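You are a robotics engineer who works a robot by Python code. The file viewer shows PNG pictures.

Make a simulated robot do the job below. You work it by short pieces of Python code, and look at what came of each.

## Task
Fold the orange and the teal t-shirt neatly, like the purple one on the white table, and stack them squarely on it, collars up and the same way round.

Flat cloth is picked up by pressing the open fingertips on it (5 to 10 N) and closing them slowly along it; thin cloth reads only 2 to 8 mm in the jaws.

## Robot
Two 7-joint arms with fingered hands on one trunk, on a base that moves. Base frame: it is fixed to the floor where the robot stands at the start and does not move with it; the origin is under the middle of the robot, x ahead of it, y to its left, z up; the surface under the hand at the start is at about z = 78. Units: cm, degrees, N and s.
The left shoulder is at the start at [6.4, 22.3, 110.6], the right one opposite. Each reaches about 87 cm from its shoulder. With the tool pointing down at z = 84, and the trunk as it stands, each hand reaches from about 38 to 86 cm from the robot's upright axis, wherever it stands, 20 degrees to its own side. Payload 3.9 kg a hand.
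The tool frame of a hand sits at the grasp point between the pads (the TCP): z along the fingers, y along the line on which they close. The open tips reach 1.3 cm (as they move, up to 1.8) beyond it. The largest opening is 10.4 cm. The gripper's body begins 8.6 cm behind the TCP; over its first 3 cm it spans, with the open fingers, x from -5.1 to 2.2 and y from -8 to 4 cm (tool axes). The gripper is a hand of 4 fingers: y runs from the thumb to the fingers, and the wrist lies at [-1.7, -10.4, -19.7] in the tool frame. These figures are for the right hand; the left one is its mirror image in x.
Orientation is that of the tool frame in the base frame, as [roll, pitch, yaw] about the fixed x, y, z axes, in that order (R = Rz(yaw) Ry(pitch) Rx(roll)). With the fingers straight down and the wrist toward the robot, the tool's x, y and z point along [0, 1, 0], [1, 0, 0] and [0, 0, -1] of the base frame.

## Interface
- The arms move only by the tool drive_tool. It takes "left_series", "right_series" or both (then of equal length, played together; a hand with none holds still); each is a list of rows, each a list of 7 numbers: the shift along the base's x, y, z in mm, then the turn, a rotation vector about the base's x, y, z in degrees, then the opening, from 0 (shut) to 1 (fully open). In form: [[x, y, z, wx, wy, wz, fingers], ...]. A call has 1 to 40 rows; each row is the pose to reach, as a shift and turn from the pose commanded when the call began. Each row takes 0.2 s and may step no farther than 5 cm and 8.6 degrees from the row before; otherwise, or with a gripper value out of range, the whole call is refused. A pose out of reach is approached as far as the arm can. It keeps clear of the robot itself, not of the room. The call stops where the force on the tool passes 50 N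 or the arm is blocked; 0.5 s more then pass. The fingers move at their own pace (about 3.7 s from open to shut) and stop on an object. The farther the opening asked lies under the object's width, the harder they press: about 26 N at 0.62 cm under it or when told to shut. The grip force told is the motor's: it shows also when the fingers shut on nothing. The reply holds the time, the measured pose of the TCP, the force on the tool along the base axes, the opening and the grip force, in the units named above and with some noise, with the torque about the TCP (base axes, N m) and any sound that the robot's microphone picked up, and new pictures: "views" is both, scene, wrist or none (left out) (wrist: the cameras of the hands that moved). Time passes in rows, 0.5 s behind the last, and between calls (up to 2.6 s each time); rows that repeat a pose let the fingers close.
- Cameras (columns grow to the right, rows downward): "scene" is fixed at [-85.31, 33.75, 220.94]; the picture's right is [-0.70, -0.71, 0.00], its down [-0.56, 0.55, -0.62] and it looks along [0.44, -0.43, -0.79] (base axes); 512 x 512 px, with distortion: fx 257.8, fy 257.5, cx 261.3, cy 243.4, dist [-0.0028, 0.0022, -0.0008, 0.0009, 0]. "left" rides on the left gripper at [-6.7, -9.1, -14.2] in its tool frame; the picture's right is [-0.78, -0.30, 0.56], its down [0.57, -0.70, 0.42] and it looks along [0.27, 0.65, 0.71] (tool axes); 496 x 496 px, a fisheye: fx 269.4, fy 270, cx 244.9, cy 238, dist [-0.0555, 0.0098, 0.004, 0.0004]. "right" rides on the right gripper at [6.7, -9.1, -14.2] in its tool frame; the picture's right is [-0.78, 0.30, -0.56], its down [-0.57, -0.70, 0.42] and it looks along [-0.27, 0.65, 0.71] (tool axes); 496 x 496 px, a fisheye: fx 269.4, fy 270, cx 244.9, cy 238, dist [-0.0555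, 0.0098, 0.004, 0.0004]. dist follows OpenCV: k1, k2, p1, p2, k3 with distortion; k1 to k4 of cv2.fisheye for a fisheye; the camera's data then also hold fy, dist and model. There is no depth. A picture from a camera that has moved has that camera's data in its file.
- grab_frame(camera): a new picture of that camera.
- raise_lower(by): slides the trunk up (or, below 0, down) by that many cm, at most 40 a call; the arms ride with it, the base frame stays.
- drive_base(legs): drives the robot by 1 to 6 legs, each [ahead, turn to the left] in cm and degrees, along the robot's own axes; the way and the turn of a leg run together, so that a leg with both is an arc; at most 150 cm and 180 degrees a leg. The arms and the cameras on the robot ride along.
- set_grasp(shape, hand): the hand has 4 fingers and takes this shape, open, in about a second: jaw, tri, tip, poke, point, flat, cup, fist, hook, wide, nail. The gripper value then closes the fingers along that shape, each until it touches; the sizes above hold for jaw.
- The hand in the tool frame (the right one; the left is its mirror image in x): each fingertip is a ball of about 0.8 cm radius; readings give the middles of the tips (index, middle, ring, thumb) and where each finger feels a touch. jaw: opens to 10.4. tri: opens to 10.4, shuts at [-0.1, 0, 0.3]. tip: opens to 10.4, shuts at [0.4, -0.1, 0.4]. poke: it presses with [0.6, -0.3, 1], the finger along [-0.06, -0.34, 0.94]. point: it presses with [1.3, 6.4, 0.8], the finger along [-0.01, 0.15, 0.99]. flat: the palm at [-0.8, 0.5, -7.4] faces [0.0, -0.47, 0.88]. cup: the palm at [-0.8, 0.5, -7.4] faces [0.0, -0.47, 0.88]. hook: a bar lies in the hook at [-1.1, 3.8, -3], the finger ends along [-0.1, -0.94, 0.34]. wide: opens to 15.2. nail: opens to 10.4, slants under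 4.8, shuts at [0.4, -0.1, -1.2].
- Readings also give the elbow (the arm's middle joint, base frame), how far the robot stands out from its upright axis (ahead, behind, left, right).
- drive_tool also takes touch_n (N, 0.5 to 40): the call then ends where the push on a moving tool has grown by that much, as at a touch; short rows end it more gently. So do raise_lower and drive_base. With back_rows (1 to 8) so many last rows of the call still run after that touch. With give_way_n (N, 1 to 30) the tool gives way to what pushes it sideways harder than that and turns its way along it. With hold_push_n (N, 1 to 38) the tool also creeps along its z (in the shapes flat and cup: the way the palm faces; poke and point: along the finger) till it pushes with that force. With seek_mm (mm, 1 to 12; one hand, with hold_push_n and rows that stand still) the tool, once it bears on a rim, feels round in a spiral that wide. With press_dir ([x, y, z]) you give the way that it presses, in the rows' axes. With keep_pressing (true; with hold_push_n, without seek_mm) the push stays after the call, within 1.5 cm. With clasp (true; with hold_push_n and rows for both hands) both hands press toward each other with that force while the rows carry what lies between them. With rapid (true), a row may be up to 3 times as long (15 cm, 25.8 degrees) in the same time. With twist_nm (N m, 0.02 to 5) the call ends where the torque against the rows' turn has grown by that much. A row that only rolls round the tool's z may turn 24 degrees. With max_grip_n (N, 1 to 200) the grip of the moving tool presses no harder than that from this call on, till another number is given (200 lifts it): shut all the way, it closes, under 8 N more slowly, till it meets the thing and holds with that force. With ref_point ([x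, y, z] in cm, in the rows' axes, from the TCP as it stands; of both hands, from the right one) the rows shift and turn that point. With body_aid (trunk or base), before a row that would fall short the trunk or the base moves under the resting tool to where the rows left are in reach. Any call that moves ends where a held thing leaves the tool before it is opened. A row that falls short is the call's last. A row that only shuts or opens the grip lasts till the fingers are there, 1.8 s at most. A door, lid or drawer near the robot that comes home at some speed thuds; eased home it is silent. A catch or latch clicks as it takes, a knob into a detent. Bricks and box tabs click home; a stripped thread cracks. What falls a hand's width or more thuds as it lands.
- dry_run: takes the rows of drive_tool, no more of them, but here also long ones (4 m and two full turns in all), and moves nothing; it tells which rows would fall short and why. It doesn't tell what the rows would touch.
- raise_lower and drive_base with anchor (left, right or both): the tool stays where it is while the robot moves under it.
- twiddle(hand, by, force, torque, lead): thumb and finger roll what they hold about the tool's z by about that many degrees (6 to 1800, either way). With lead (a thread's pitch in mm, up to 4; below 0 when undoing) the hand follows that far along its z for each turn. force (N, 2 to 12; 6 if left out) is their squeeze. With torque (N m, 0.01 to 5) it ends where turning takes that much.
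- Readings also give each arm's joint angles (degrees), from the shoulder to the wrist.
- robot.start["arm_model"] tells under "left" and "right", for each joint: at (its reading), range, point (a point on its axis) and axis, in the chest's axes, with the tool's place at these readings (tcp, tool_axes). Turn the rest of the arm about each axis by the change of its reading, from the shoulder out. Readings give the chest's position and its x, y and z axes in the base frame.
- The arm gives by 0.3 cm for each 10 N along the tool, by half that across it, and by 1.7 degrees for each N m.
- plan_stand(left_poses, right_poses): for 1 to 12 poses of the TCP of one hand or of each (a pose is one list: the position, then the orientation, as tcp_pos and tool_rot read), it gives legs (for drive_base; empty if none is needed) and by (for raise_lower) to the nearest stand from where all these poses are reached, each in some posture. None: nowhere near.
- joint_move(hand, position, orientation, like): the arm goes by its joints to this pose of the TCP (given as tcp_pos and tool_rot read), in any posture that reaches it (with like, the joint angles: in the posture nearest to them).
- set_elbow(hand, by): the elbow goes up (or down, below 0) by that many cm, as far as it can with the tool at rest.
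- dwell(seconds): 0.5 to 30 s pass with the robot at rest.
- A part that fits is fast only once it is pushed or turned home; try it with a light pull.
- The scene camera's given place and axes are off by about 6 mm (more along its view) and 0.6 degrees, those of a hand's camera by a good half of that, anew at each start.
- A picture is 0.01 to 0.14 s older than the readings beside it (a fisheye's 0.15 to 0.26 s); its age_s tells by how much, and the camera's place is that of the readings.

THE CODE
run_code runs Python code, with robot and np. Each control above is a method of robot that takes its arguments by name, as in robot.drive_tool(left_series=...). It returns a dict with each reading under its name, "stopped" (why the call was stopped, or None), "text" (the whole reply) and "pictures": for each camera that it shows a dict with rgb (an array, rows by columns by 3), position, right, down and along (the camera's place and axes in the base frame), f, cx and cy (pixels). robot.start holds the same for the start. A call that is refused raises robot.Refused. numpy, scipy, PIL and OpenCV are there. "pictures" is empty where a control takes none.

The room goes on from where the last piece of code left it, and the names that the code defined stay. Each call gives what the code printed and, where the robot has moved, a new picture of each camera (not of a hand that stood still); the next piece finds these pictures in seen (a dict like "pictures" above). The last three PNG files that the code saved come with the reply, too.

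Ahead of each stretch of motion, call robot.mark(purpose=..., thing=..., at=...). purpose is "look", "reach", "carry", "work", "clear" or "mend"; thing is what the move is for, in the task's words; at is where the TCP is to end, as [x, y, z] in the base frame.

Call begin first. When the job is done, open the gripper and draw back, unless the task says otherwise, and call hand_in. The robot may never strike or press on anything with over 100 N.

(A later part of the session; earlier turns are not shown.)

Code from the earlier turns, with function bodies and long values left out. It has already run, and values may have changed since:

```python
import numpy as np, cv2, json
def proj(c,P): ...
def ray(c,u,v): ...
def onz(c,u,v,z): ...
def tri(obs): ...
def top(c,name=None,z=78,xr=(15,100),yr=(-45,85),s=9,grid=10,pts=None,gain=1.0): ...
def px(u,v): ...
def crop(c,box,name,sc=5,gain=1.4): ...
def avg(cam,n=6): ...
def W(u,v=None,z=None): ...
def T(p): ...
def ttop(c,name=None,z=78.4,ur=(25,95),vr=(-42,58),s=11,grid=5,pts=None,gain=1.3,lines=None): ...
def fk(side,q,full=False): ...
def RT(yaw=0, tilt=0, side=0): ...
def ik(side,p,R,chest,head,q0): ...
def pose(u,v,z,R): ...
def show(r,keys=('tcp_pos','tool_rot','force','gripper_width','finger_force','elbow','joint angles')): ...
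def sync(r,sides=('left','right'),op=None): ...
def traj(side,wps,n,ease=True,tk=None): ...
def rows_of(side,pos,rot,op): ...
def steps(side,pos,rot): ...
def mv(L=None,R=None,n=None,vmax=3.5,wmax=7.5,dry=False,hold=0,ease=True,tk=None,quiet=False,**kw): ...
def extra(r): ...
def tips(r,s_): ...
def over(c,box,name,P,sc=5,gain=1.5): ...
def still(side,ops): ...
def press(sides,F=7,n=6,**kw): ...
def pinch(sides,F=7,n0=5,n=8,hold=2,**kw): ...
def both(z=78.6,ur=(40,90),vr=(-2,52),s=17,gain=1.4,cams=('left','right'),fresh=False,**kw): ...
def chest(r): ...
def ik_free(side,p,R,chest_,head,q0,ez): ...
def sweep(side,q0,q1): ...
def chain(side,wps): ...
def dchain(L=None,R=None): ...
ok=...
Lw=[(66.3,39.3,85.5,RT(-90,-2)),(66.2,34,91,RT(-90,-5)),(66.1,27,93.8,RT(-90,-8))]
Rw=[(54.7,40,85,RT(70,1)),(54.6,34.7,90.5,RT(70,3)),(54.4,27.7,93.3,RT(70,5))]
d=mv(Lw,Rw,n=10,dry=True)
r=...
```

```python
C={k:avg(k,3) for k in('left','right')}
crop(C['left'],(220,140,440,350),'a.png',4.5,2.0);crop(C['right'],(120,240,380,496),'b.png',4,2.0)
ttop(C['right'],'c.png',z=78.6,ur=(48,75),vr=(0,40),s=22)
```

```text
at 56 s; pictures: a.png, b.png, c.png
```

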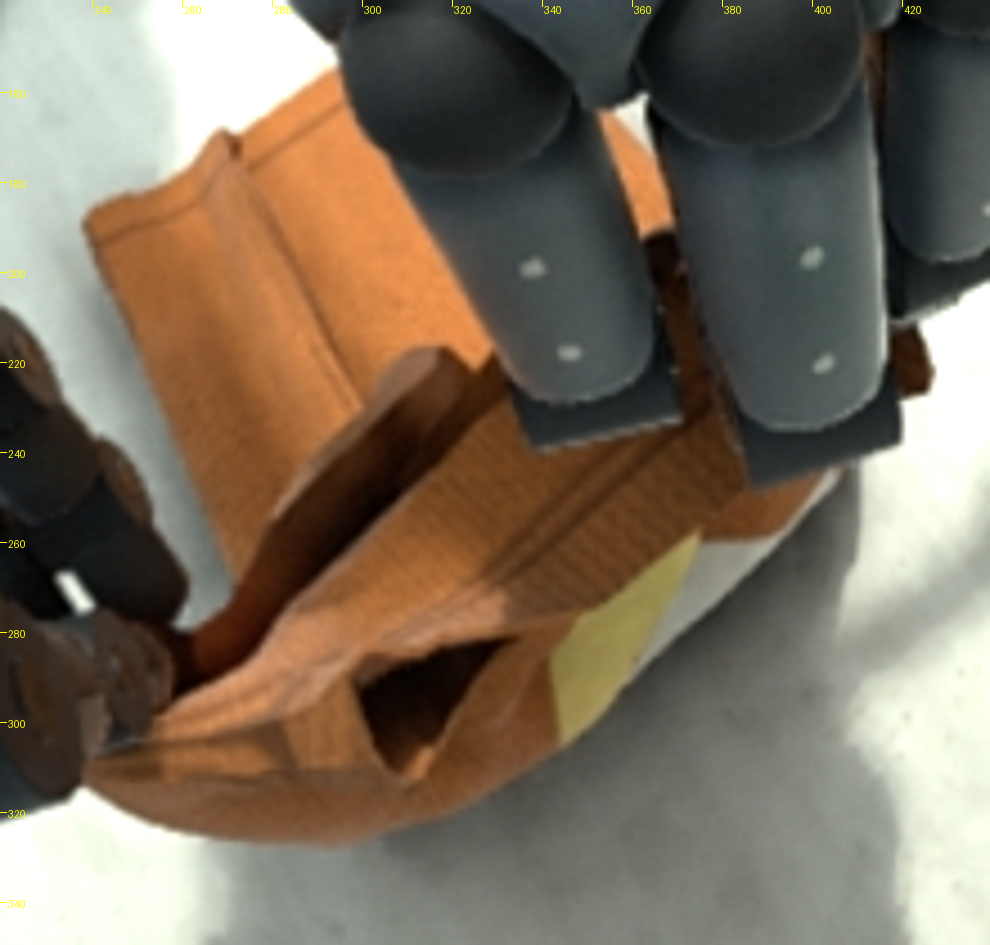

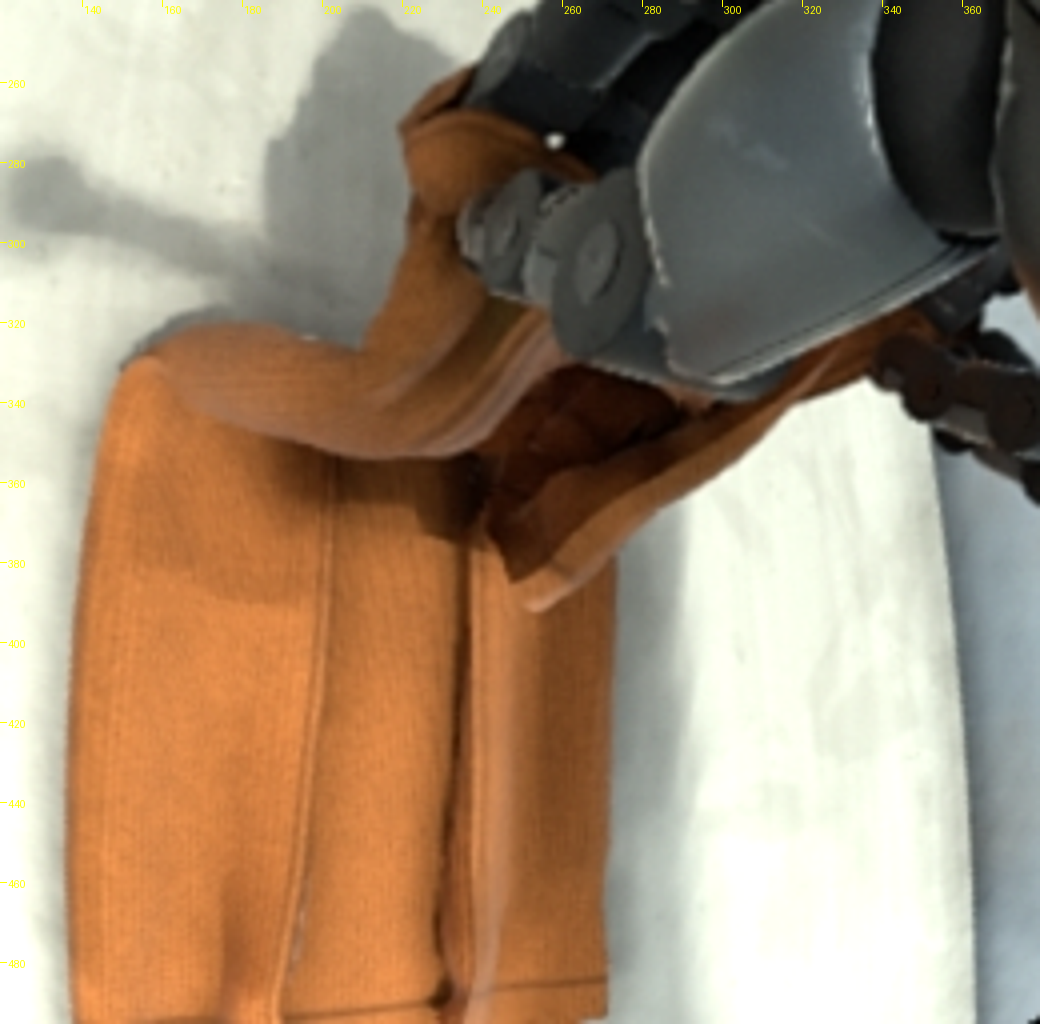

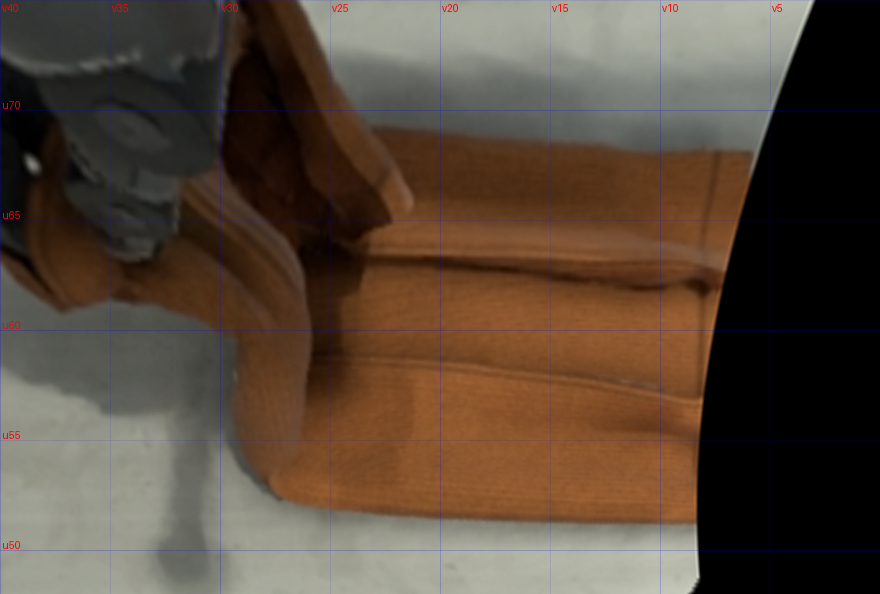

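```python
Lw=[(65.8,19.5,92,RT(-90,-11)),(65.4,13.3,87.3,RT(-90,-14)),(65.1,10.4,82.6,RT(-90,-15))]
Rw=[(54.2,19.6,91.5,RT(70,8)),(53.8,13.0,86.8,RT(70,10)),(53.6,9.9,82.1,RT(70,10))]
d=mv(Lw,Rw,n=8,dry=True)
if 'every row' in d['text']:
    r=mv(Lw,Rw,n=8)
    C=both(z=79,ur=(45,75),vr=(-3,33),s=25,gain=1.7,pts=list(T(tips(r,'left')))+list(T(tips(r,'right'))))
```

```text
rows 8 [[3.8, 1.4], [4.0, 1.3]] every row is in reach
left fingertips at the last pose, as now bent (base frame): [[59.7, 25.9, 81.6], [61.5, 26.4, 81.6], [63.3, 27.1, 81.9], [60.2, 27.3, 82.2]]
right fingertips at the last pose, as now bent (base frame): [[48.8, 24.3, 81.5], [50.6, 24.2, 81.5], [52.4, 23.6, 81.6], [49.5, 23.0, 81.6]]
t 57.8 stopped: None base [10.15, 16.61, 16.4] chest [10.03, 16.72, 117.49]
left T [65.13 10.67 82.09] rot [-165.0, 0.2, 15.1] F [0.1, 0.1, 0.1] w 0.52 ff 26.2 elb [ 45.  43. 102.] q [50.0, 25.5, -56.7, 94.6, 65.0, -77.3, -24.4]
right T [53.73  9.82 81.62] rot [170.3, 0.1, 175.1] F [-0.3, 0.4, 0.2] w 0.46 ff 26.0 elb [ 46. -26. 125.] q [92.4, 64.1, -124.5, 116.3, -103.8, -2.7, -173.6]
at 58 s; pictures: scene, right, left, a.png, b.png
```

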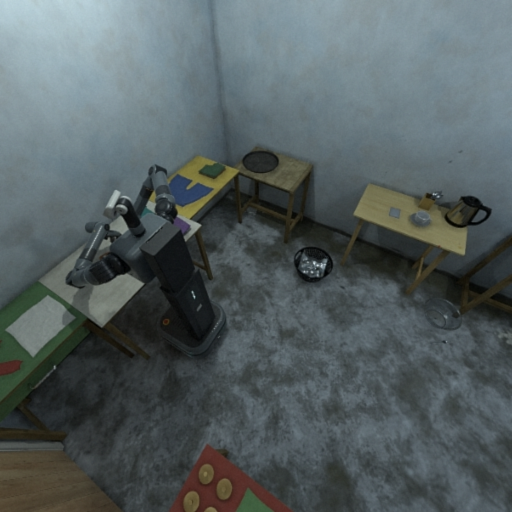

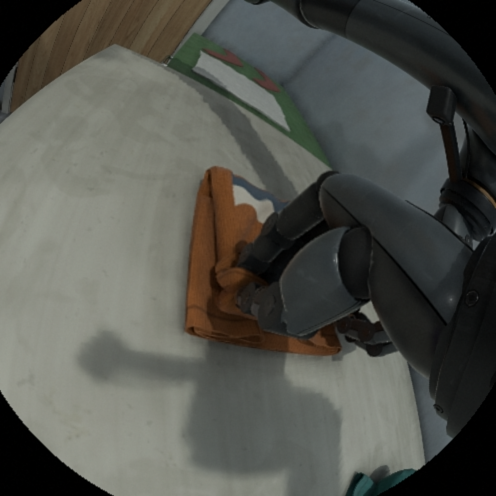

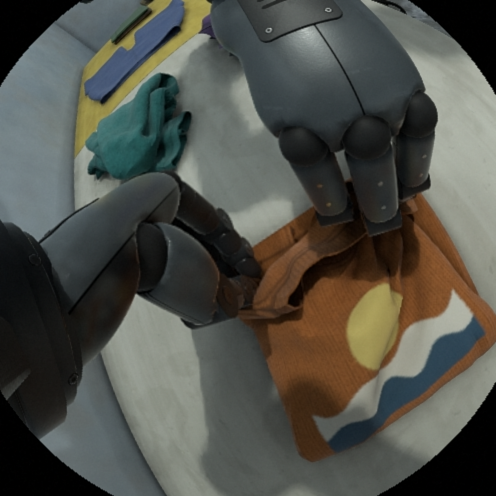

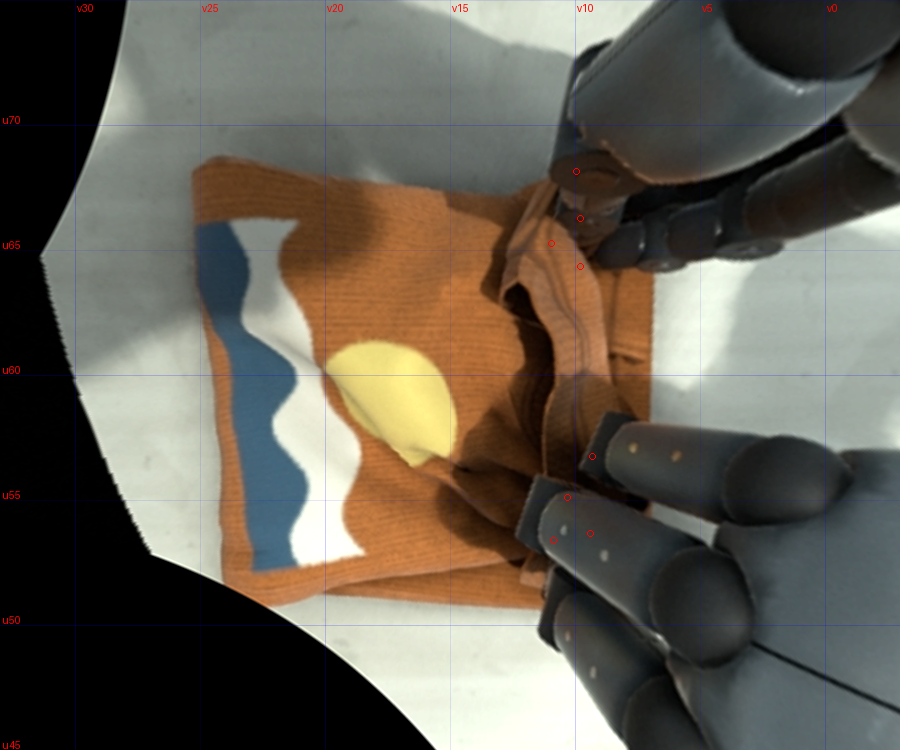

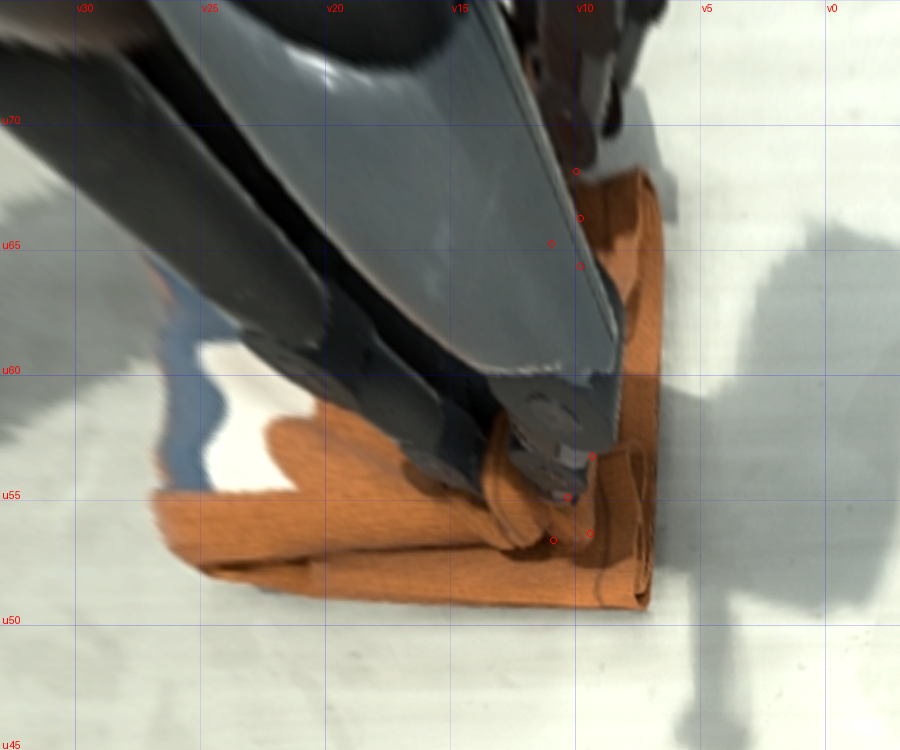

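```python
robot.mark(purpose='clear',thing='orange t-shirt, shoulders',at=list(W(65,3,83)))
r=mv([(65.0,9.9,82.0,None,0),(65.0,10.2,82.3,RT(-90,-6),6)],[(53.0,9.6,81.6,None,0),(53.0,9.9,81.9,RT(66,4),6)],n=13,tk=[0,.17,1],ease=False)
C=both(z=79.5,ur=(45,75),vr=(-3,33),s=25,gain=1.7,pts=list(T(tips(r,'left')))+list(T(tips(r,'right'))))
```

```text
t 61.2 stopped: None base [10.15, 16.61, 16.4] chest [10.03, 16.75, 117.47]
left T [65.02 10.4  81.83] rot [-173.8, 0.1, 14.9] F [0.1, -0.3, -0.2] w 5.8 ff 0.1 elb [ 43.  45. 101.] q [45.1, 27.8, -53.1, 97.1, 67.7, -71.5, -29.0]
right T [53.21  9.9  81.48] rot [176.4, -0.1, 170.9] F [-0.4, -0.1, 0.0] w 5.8 ff 0.0 elb [ 46. -27. 124.] q [88.5, 64.9, -114.1, 119.7, -120.7, 12.9, -152.4]
at 65 s; pictures: scene, right, left, a.png, b.png
```

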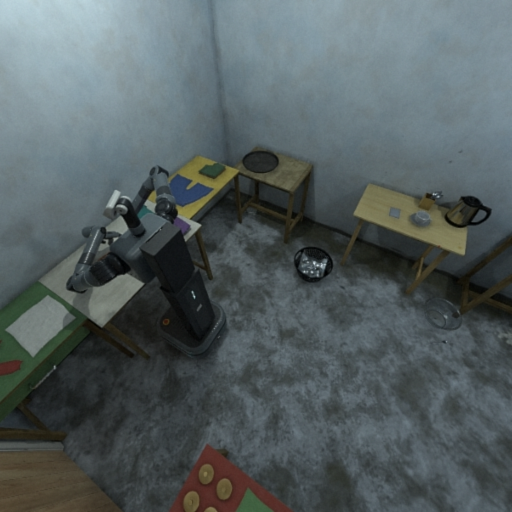

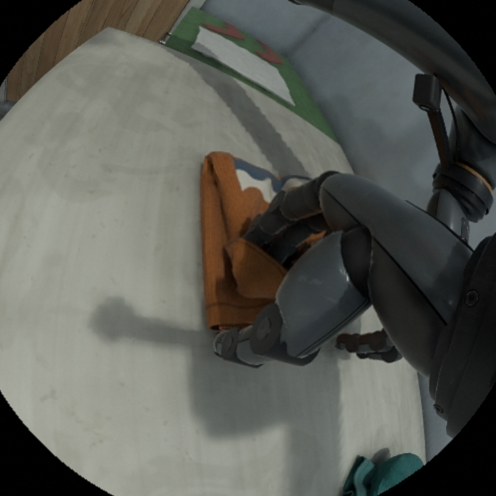

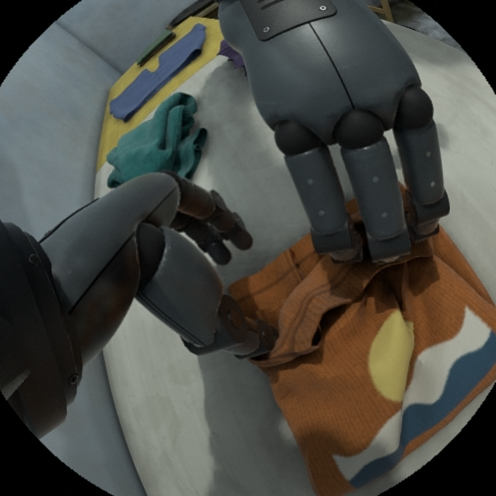

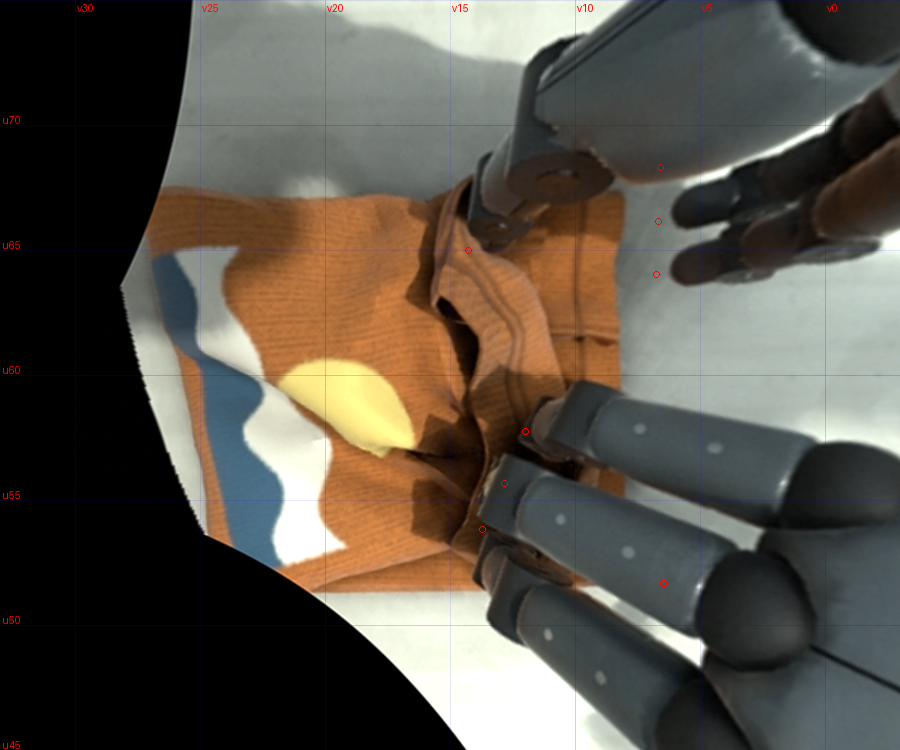

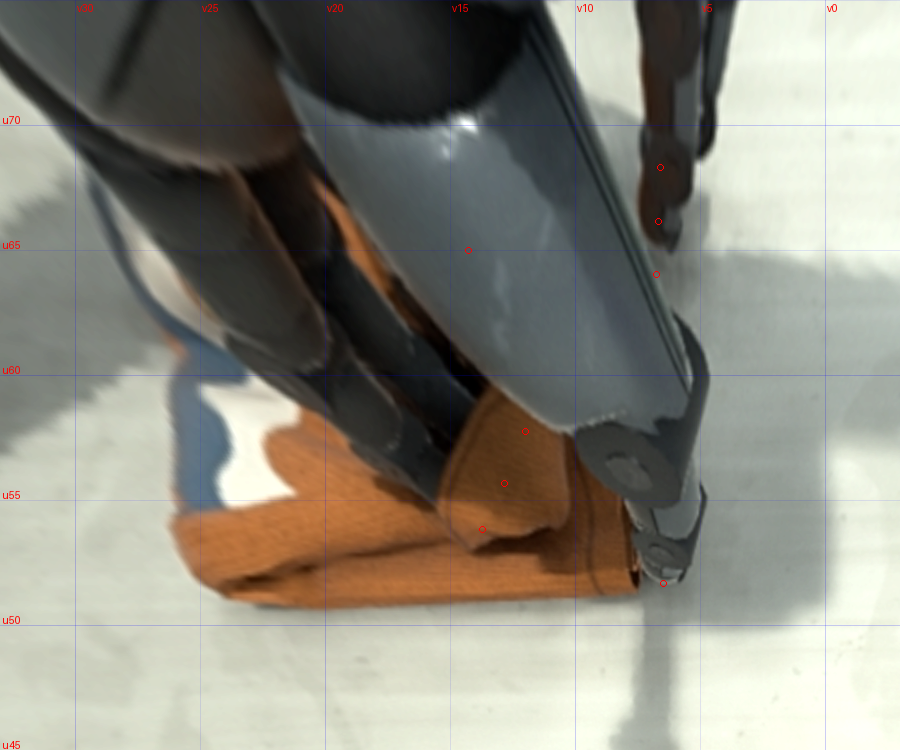

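```python
over(C['left'],(215,215,450,400),'a.png',list(tips(r,'left'))+list(tips(r,'right')),4.5,2.2);over(C['right'],(180,150,350,370),'b.png',list(tips(r,'right')),4.5,2.4)
```

```text
at 65 s; pictures: a.png, b.png
```

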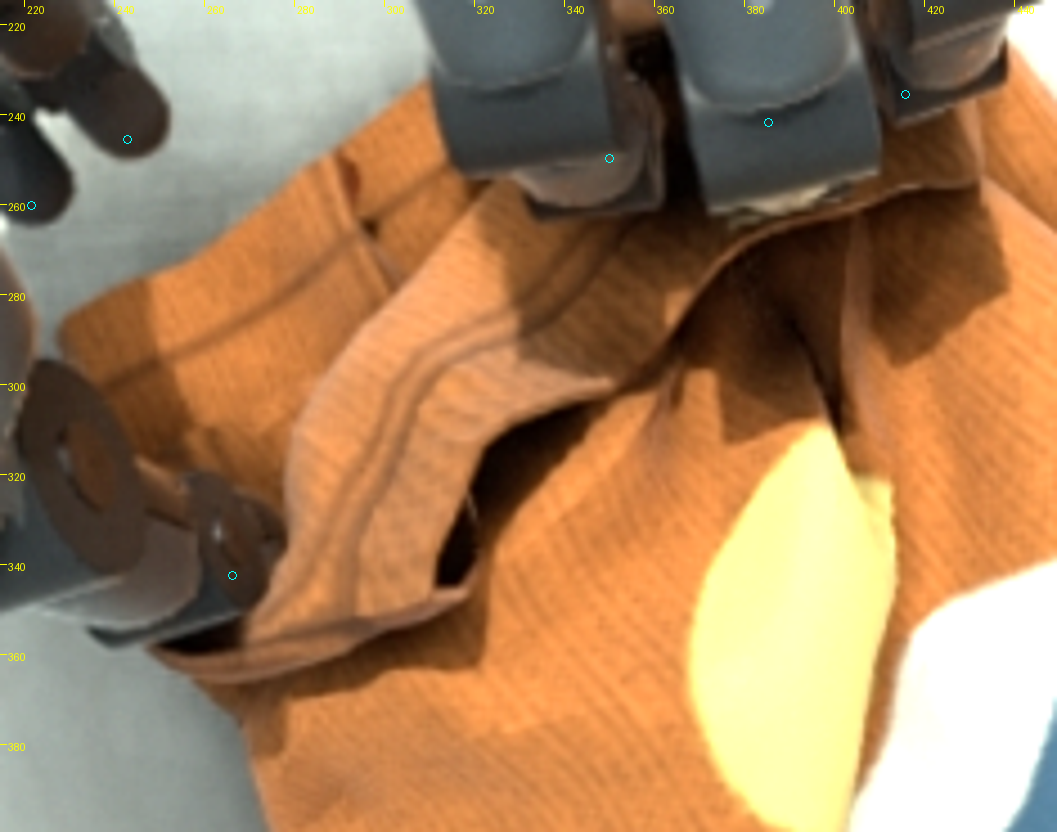

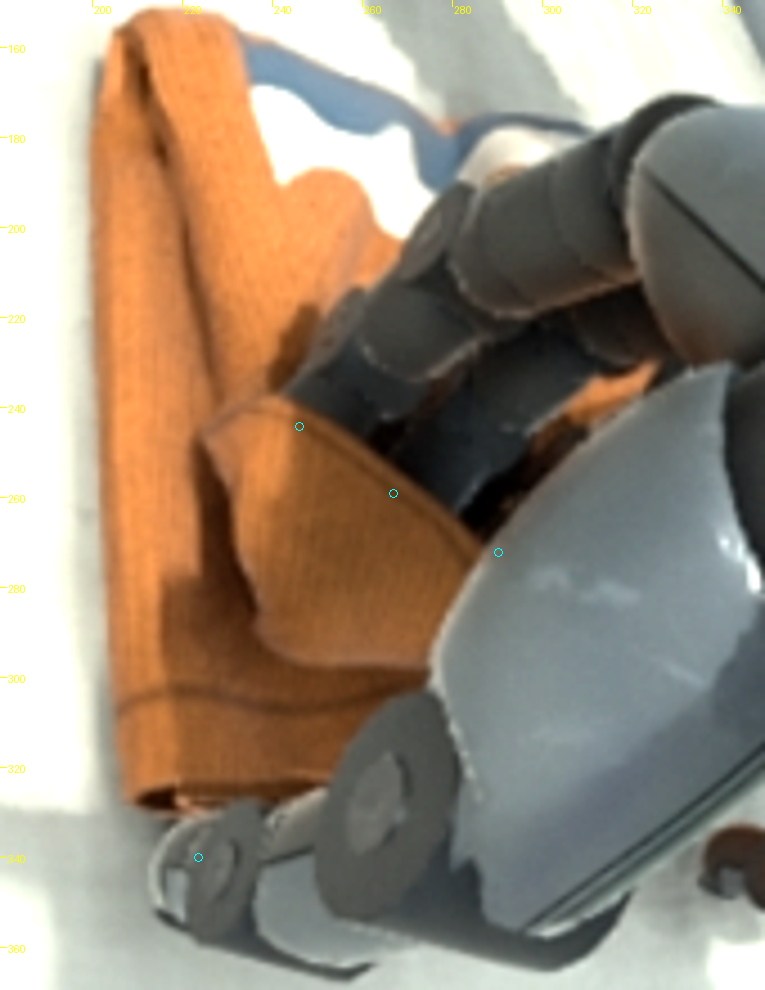

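```python
robot.mark(purpose='mend',thing='orange t-shirt, collar edge',at=list(W(64.5,14,84.5)))
r=mv([(65,9.2,84.3,RT(-90,-3),6),(64.3,13.5,85.5,RT(-90,0),6)],[(53.2,8.8,84,RT(66,0),6),(53.4,13.5,85,RT(66,0),6)],n=7)
C=both(z=80,ur=(45,75),vr=(-3,33),s=25,gain=1.7,pts=list(T(tips(r,'left')))+list(T(tips(r,'right'))))
```

```text
t 67.2 stopped: None base [10.15, 16.61, 16.4] chest [10.04, 16.71, 117.52]
left T [64.36 13.74 85.02] rot [-180.0, 0.2, 14.9] F [0.4, -0.5, -0.3] w 5.97 ff 0.0 elb [ 41.  49. 101.] q [40.3, 34.9, -45.8, 105.1, 74.1, -71.4, -32.5]
right T [53.58 13.48 84.52] rot [-179.6, 0.0, 170.8] F [-0.1, -0.1, -0.1] w 5.83 ff 0.1 elb [ 48. -21. 128.] q [101.4, 55.6, -118.1, 118.5, -113.3, 16.1, -145.9]
at 67 s; pictures: scene, right, left, a.png, b.png
```

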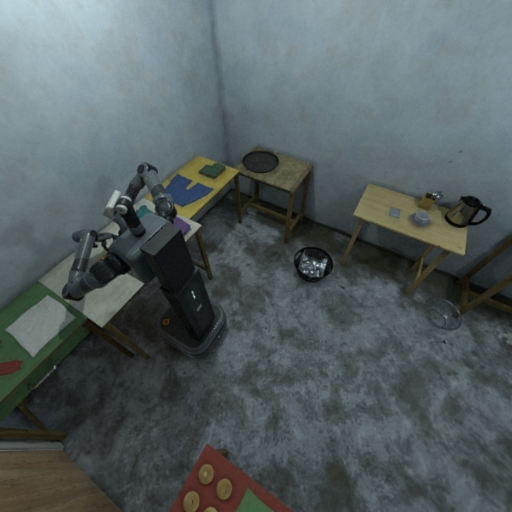

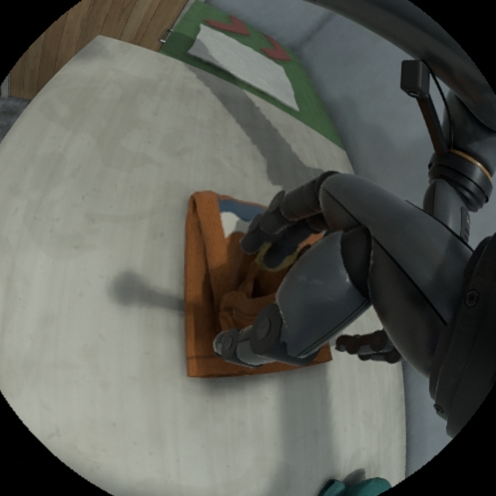

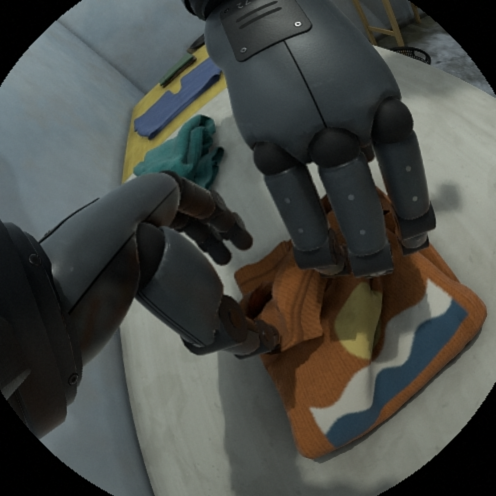

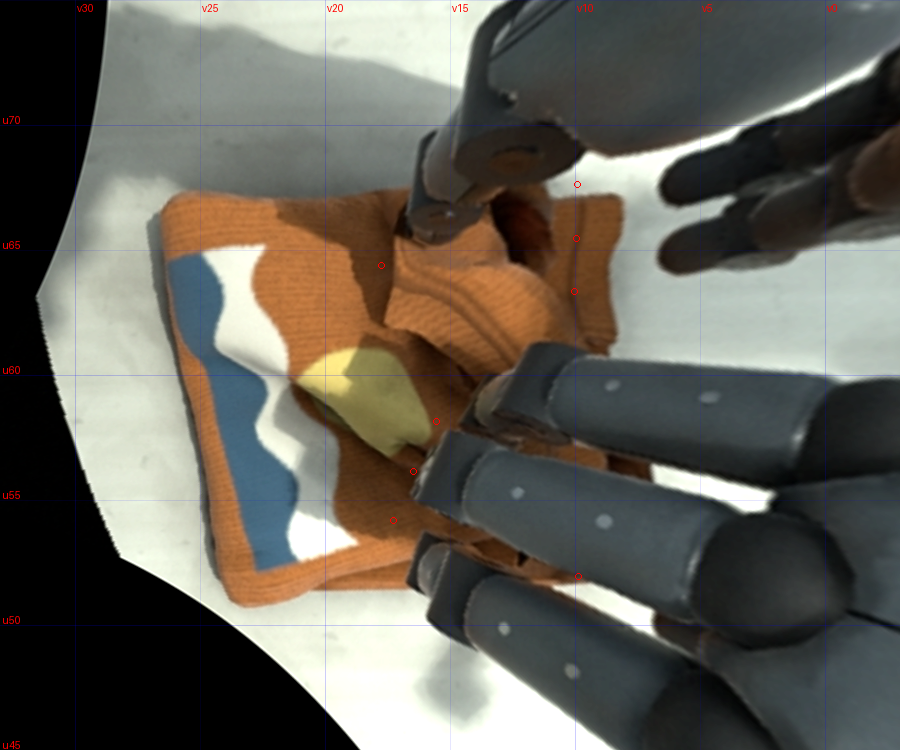

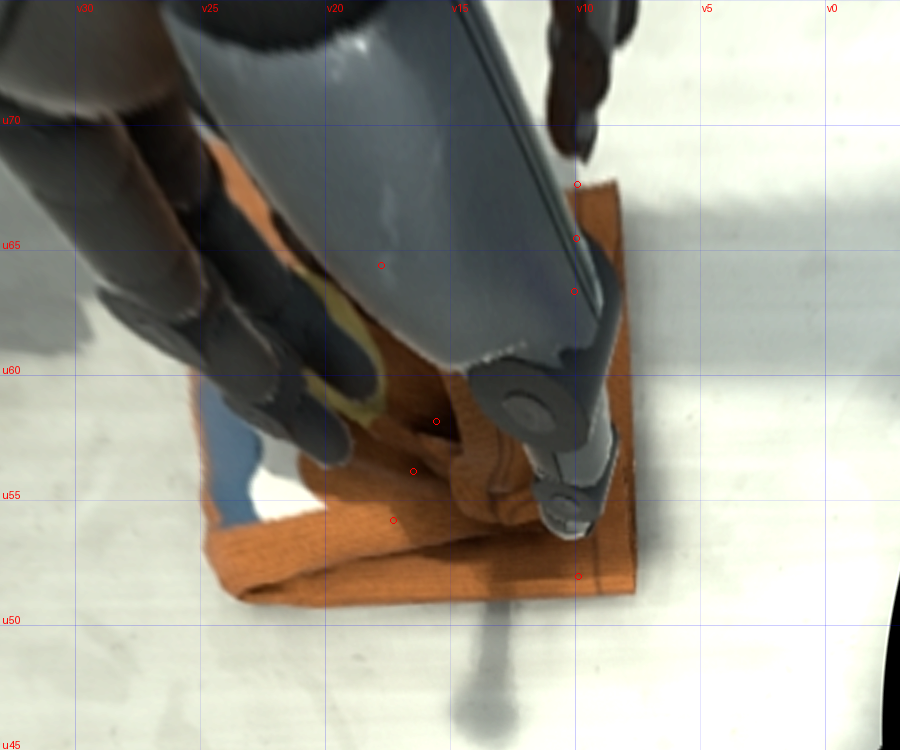

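```python
over(C['left'],(220,180,496,470),'a.png',list(tips(r,'left'))+list(tips(r,'right')),3.6,2.2);over(C['right'],(170,170,350,390),'b.png',list(tips(r,'right')),4.6,2.6)
print(T(C['left']['position']),T(C['right']['position']))
```

```text
[57.65176231 22.80255255 99.21      ] [43.76992517  8.00445815 98.8       ]
at 67 s; pictures: a.png, b.png
```

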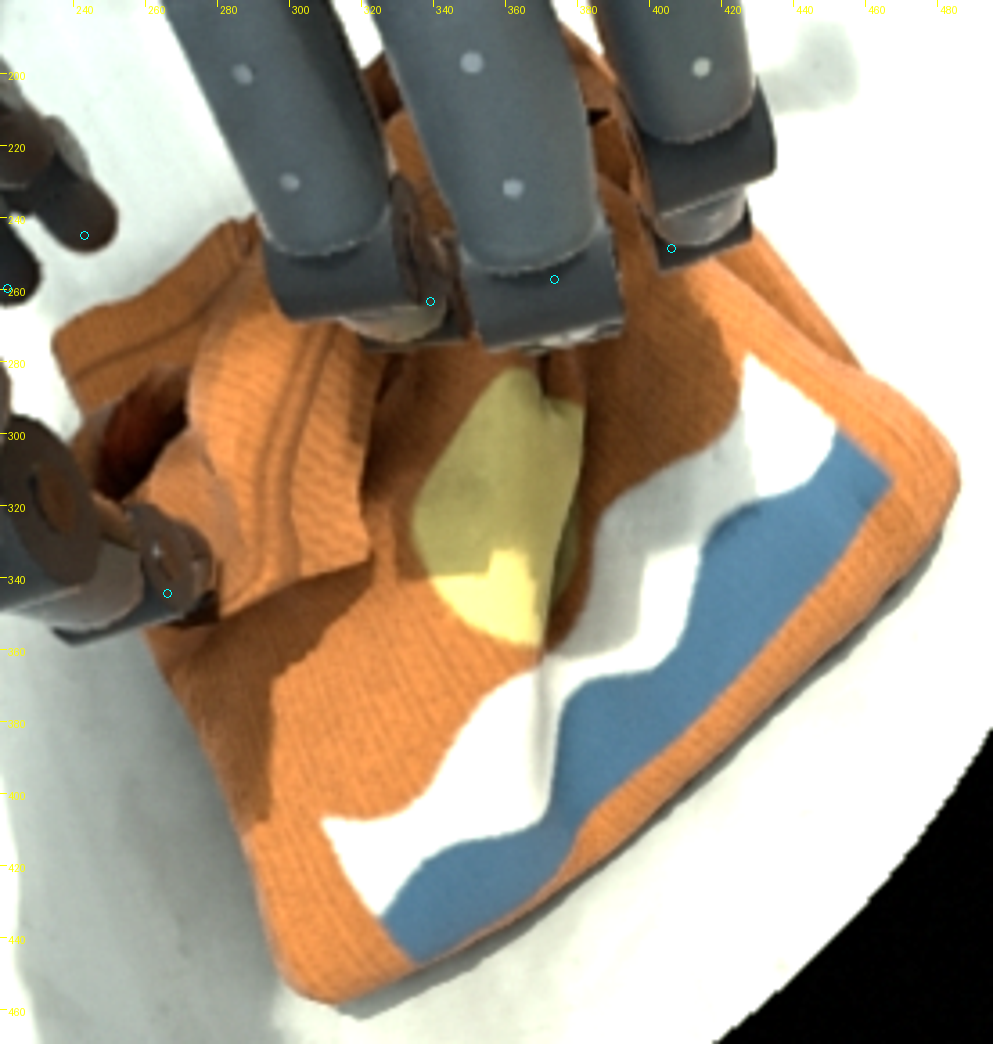

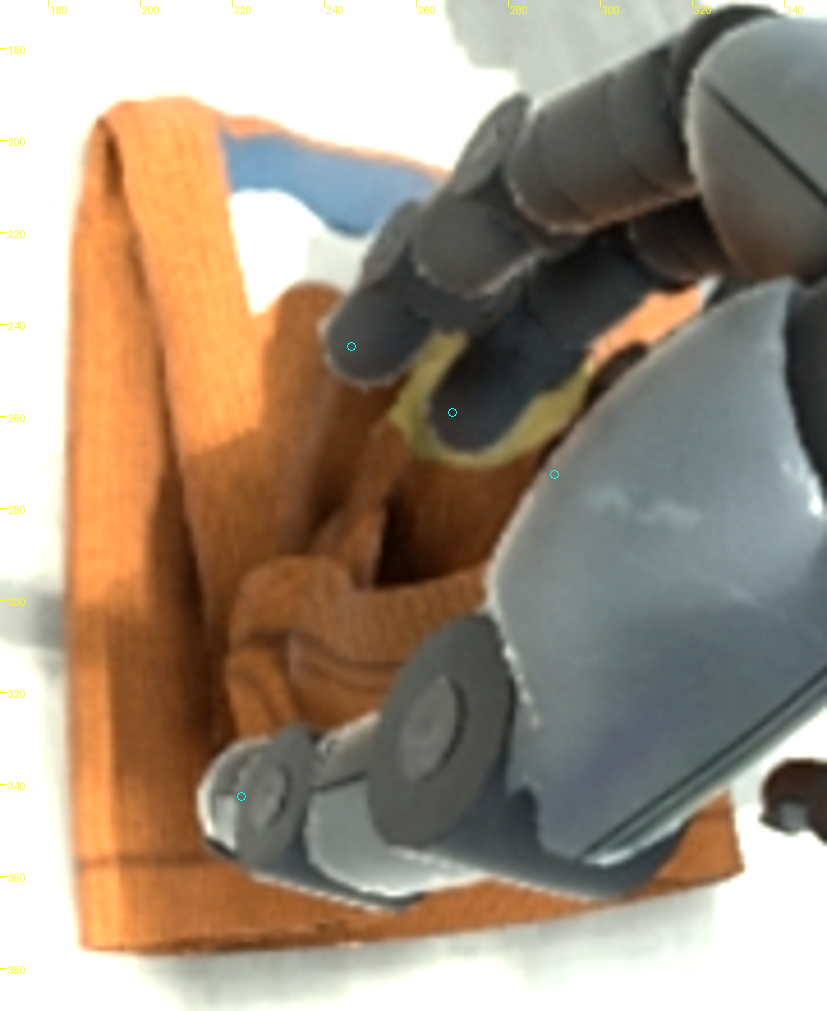

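```python
def at_tip(p,R_,loc,op):
    q=T(W(*p)-R_@np.array(loc));return (q[0],q[1],q[2],R_,op)
RL=RT(-90,15);RR=RT(66,-15);lt=(0,-6,.13);rt=(-1.1,6,.35)
Lw=[at_tip((64,18,87),RT(-90,5),(0,-4.6,.2),7.6),at_tip((63.2,21.3,85),RL,lt,10.4),at_tip((63.2,21.3,80.9),RL,lt,10.4)]
Rw=[at_tip((56.3,17,86),RT(66,-5),(-1.1,4.6,.35),7.6),at_tip((56.3,18.8,84),RR,rt,10.4),at_tip((56.3,18.8,80.3),RR,rt,10.4)]
Lw2=[at_tip((63.5,13,80.9),RL,lt,10.4),at_tip((64,7,81.0),RL,lt,10.4),at_tip((64,2.5,81.3),RL,lt,10.4)]
Rw2=[at_tip((56,12,80.3),RR,rt,10.4),at_tip((55.7,6.5,80.4),RR,rt,10.4),at_tip((55.5,2.5,80.7),RR,rt,10.4)]
print([np.round(w[:3],1) for w in Lw2+Rw2])
ok=dchain(Lw+Lw2,Rw+Rw2)
if ok:
    r=mv(Lw,Rw,n=11)
    C=both(z=80,ur=(45,75),vr=(-3,33),s=25,gain=1.7,pts=list(T(tips(r,'left')))+list(T(tips(r,'right'))))
```

```text
[array([63.5,  7.2, 82.6]), array([64. ,  1.2, 82.7]), array([64. , -3.3, 83. ]), array([52.7,  7.2, 82.2]), array([52.4,  1.7, 82.3]), array([52.2, -2.3, 82.6])]
['right hand would fall short: row 5, 6 (row 5: joint 3, 5 at its end (1 is at the shoulder); short by 0.3 cm and 0.0 degrees; another posture of the arm reaches the last pose; with body_aid the robot looks for a place from which the rows are in reach)']
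at 67 s; pictures: scene
```

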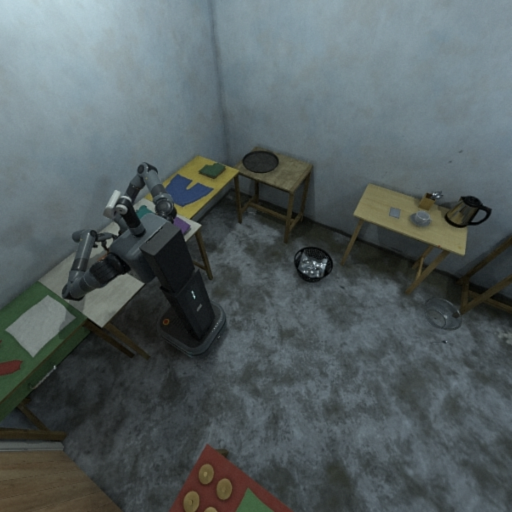

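```python
Lw2=[at_tip((63.5,13,80.9),RL,lt,10.4),at_tip((64,8,81.0),RL,lt,10.4),at_tip((64,4,81.3),RL,lt,10.4)]
Rw2=[at_tip((56,12,80.3),RT(60,-15),rt,10.4),at_tip((55.7,7.5,80.4),RT(52,-15),rt,10.4),at_tip((55.5,4,80.7),RT(45,-15),rt,10.4)]
ok=dchain(Lw+Lw2,Rw+Rw2)
if ok:
    r=mv(Lw,Rw,n=11)
    C=both(z=80,ur=(45,75),vr=(-3,33),s=25,gain=1.7,pts=list(T(tips(r,'left')))+list(T(tips(r,'right'))))
```

```text
['every row is in reach']
t 69.7 stopped: None base [10.15, 16.61, 16.4] chest [10.02, 16.73, 117.51]
left T [63.2  15.71 82.07] rot [165.3, 0.2, 14.9] F [0.4, 0.0, 1.3] w 9.57 ff 0.1 elb [36. 51. 98.] q [28.0, 37.3, -38.0, 105.1, 84.3, -63.3, -48.6]
right T [53.16 14.05 81.73] rot [-164.5, 0.0, 170.7] F [-0.2, 0.0, 1.2] w 10.24 ff 0.0 elb [ 51. -14. 129.] q [107.7, 39.9, -125.4, 108.4, -87.4, 21.0, -160.0]
at 70 s; pictures: scene, right, left, a.png, b.png
```

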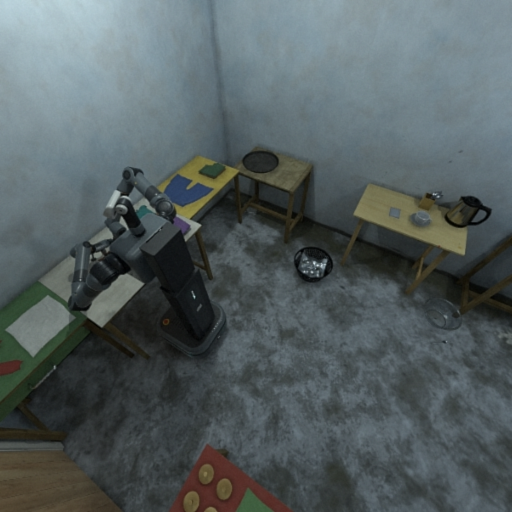

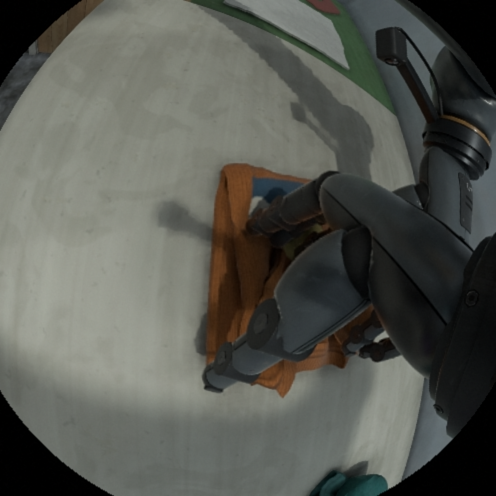

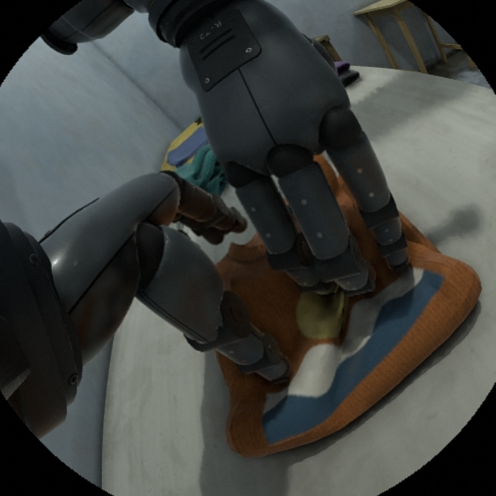

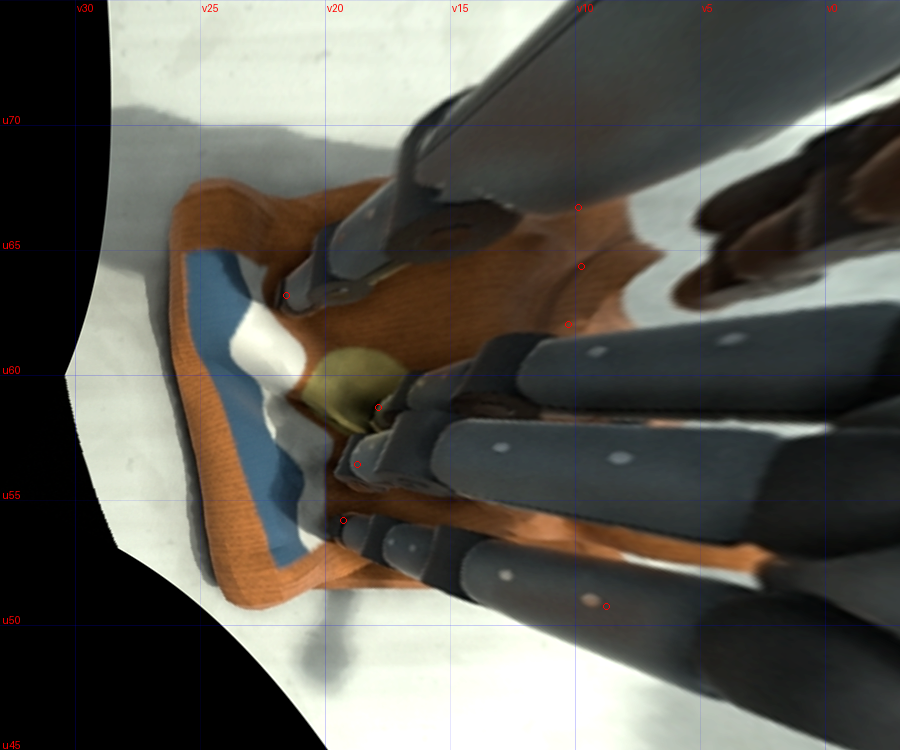

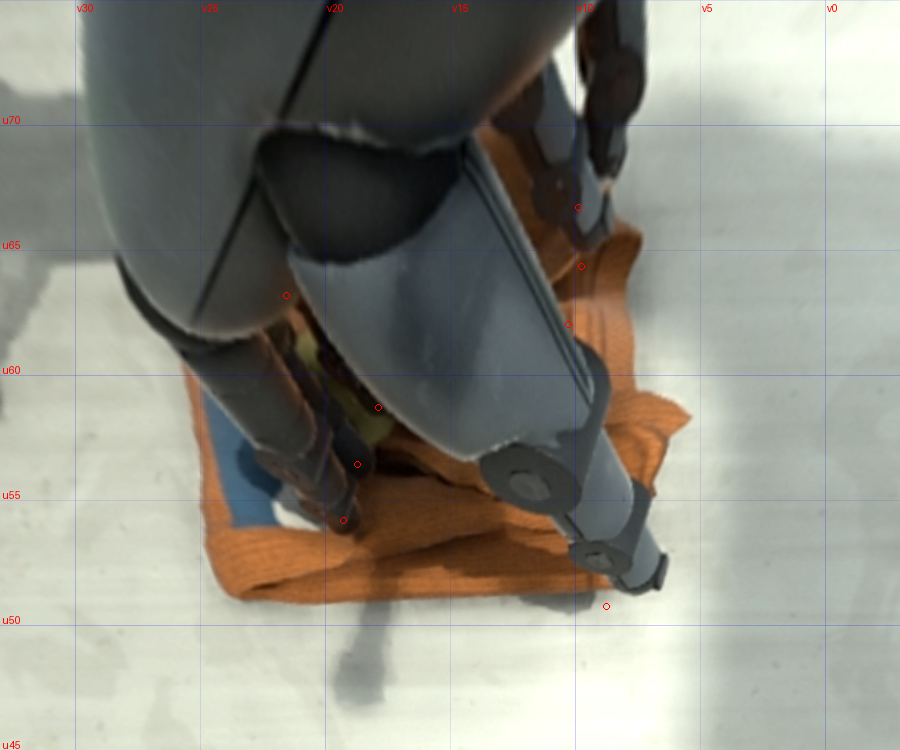

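```python
Lw=[(63.5,15.7,86.5,RT(-90,10),10.4),(66,13,89,RT(-93,0),7),(66.5,12,89,RT(-95,-5),4.2)]
Rw=[(52.5,13.8,86,RT(55,-12),10.4),(50.5,10,89.5,RT(5,-5),7),(52,9.5,89,RT(-45,-5),4.2)]
d=mv(Lw,Rw,dry=True,tk=[0,.2,.6,1])
if 'every row' in d['text']:
    robot.mark(purpose='reach',thing='folded orange t-shirt, collar end',at=list(W(65.5,9.5,80)))
    r=mv(Lw,Rw,tk=[0,.2,.6,1])
    C=both(z=79.6,ur=(45,75),vr=(-3,33),s=25,gain=1.7)
```

```text
rows 22 [[0.8, 1.5], [1.0, 7.3]] every row is in reach
left fingertips at the last pose, as now bent (base frame): [[60.9, 23.3, 87.6], [63.3, 23.2, 87.6], [65.6, 23.6, 87.9], [60.1, 34.8, 89.0]]
right fingertips at the last pose, as now bent (base frame): [[53.3, 20.9, 87.6], [52.5, 18.6, 87.6], [51.3, 16.6, 87.9], [42.8, 25.6, 89.0]]
left resync, off by 0.6
t 75.3 stopped: None base [10.15, 16.61, 16.4] chest [10.02, 16.76, 117.52]
left T [66.53 12.25 88.45] rot [-175.0, 0.3, 10.3] F [-0.2, -0.2, 0.3] w 4.15 ff 0.0 elb [ 45.  46. 104.] q [49.9, 30.8, -47.0, 98.4, 77.1, -78.2, -33.6]
right T [52.14  9.51 88.51] rot [-174.6, -0.2, 59.7] F [-0.3, 0.0, -0.1] w 4.18 ff 0.0 elb [ 50. -12. 130.] q [108.3, 38.6, -108.2, 119.5, -101.2, 80.9, -31.3]
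at 75 s; pictures: scene, right, left, a.png, b.png
```

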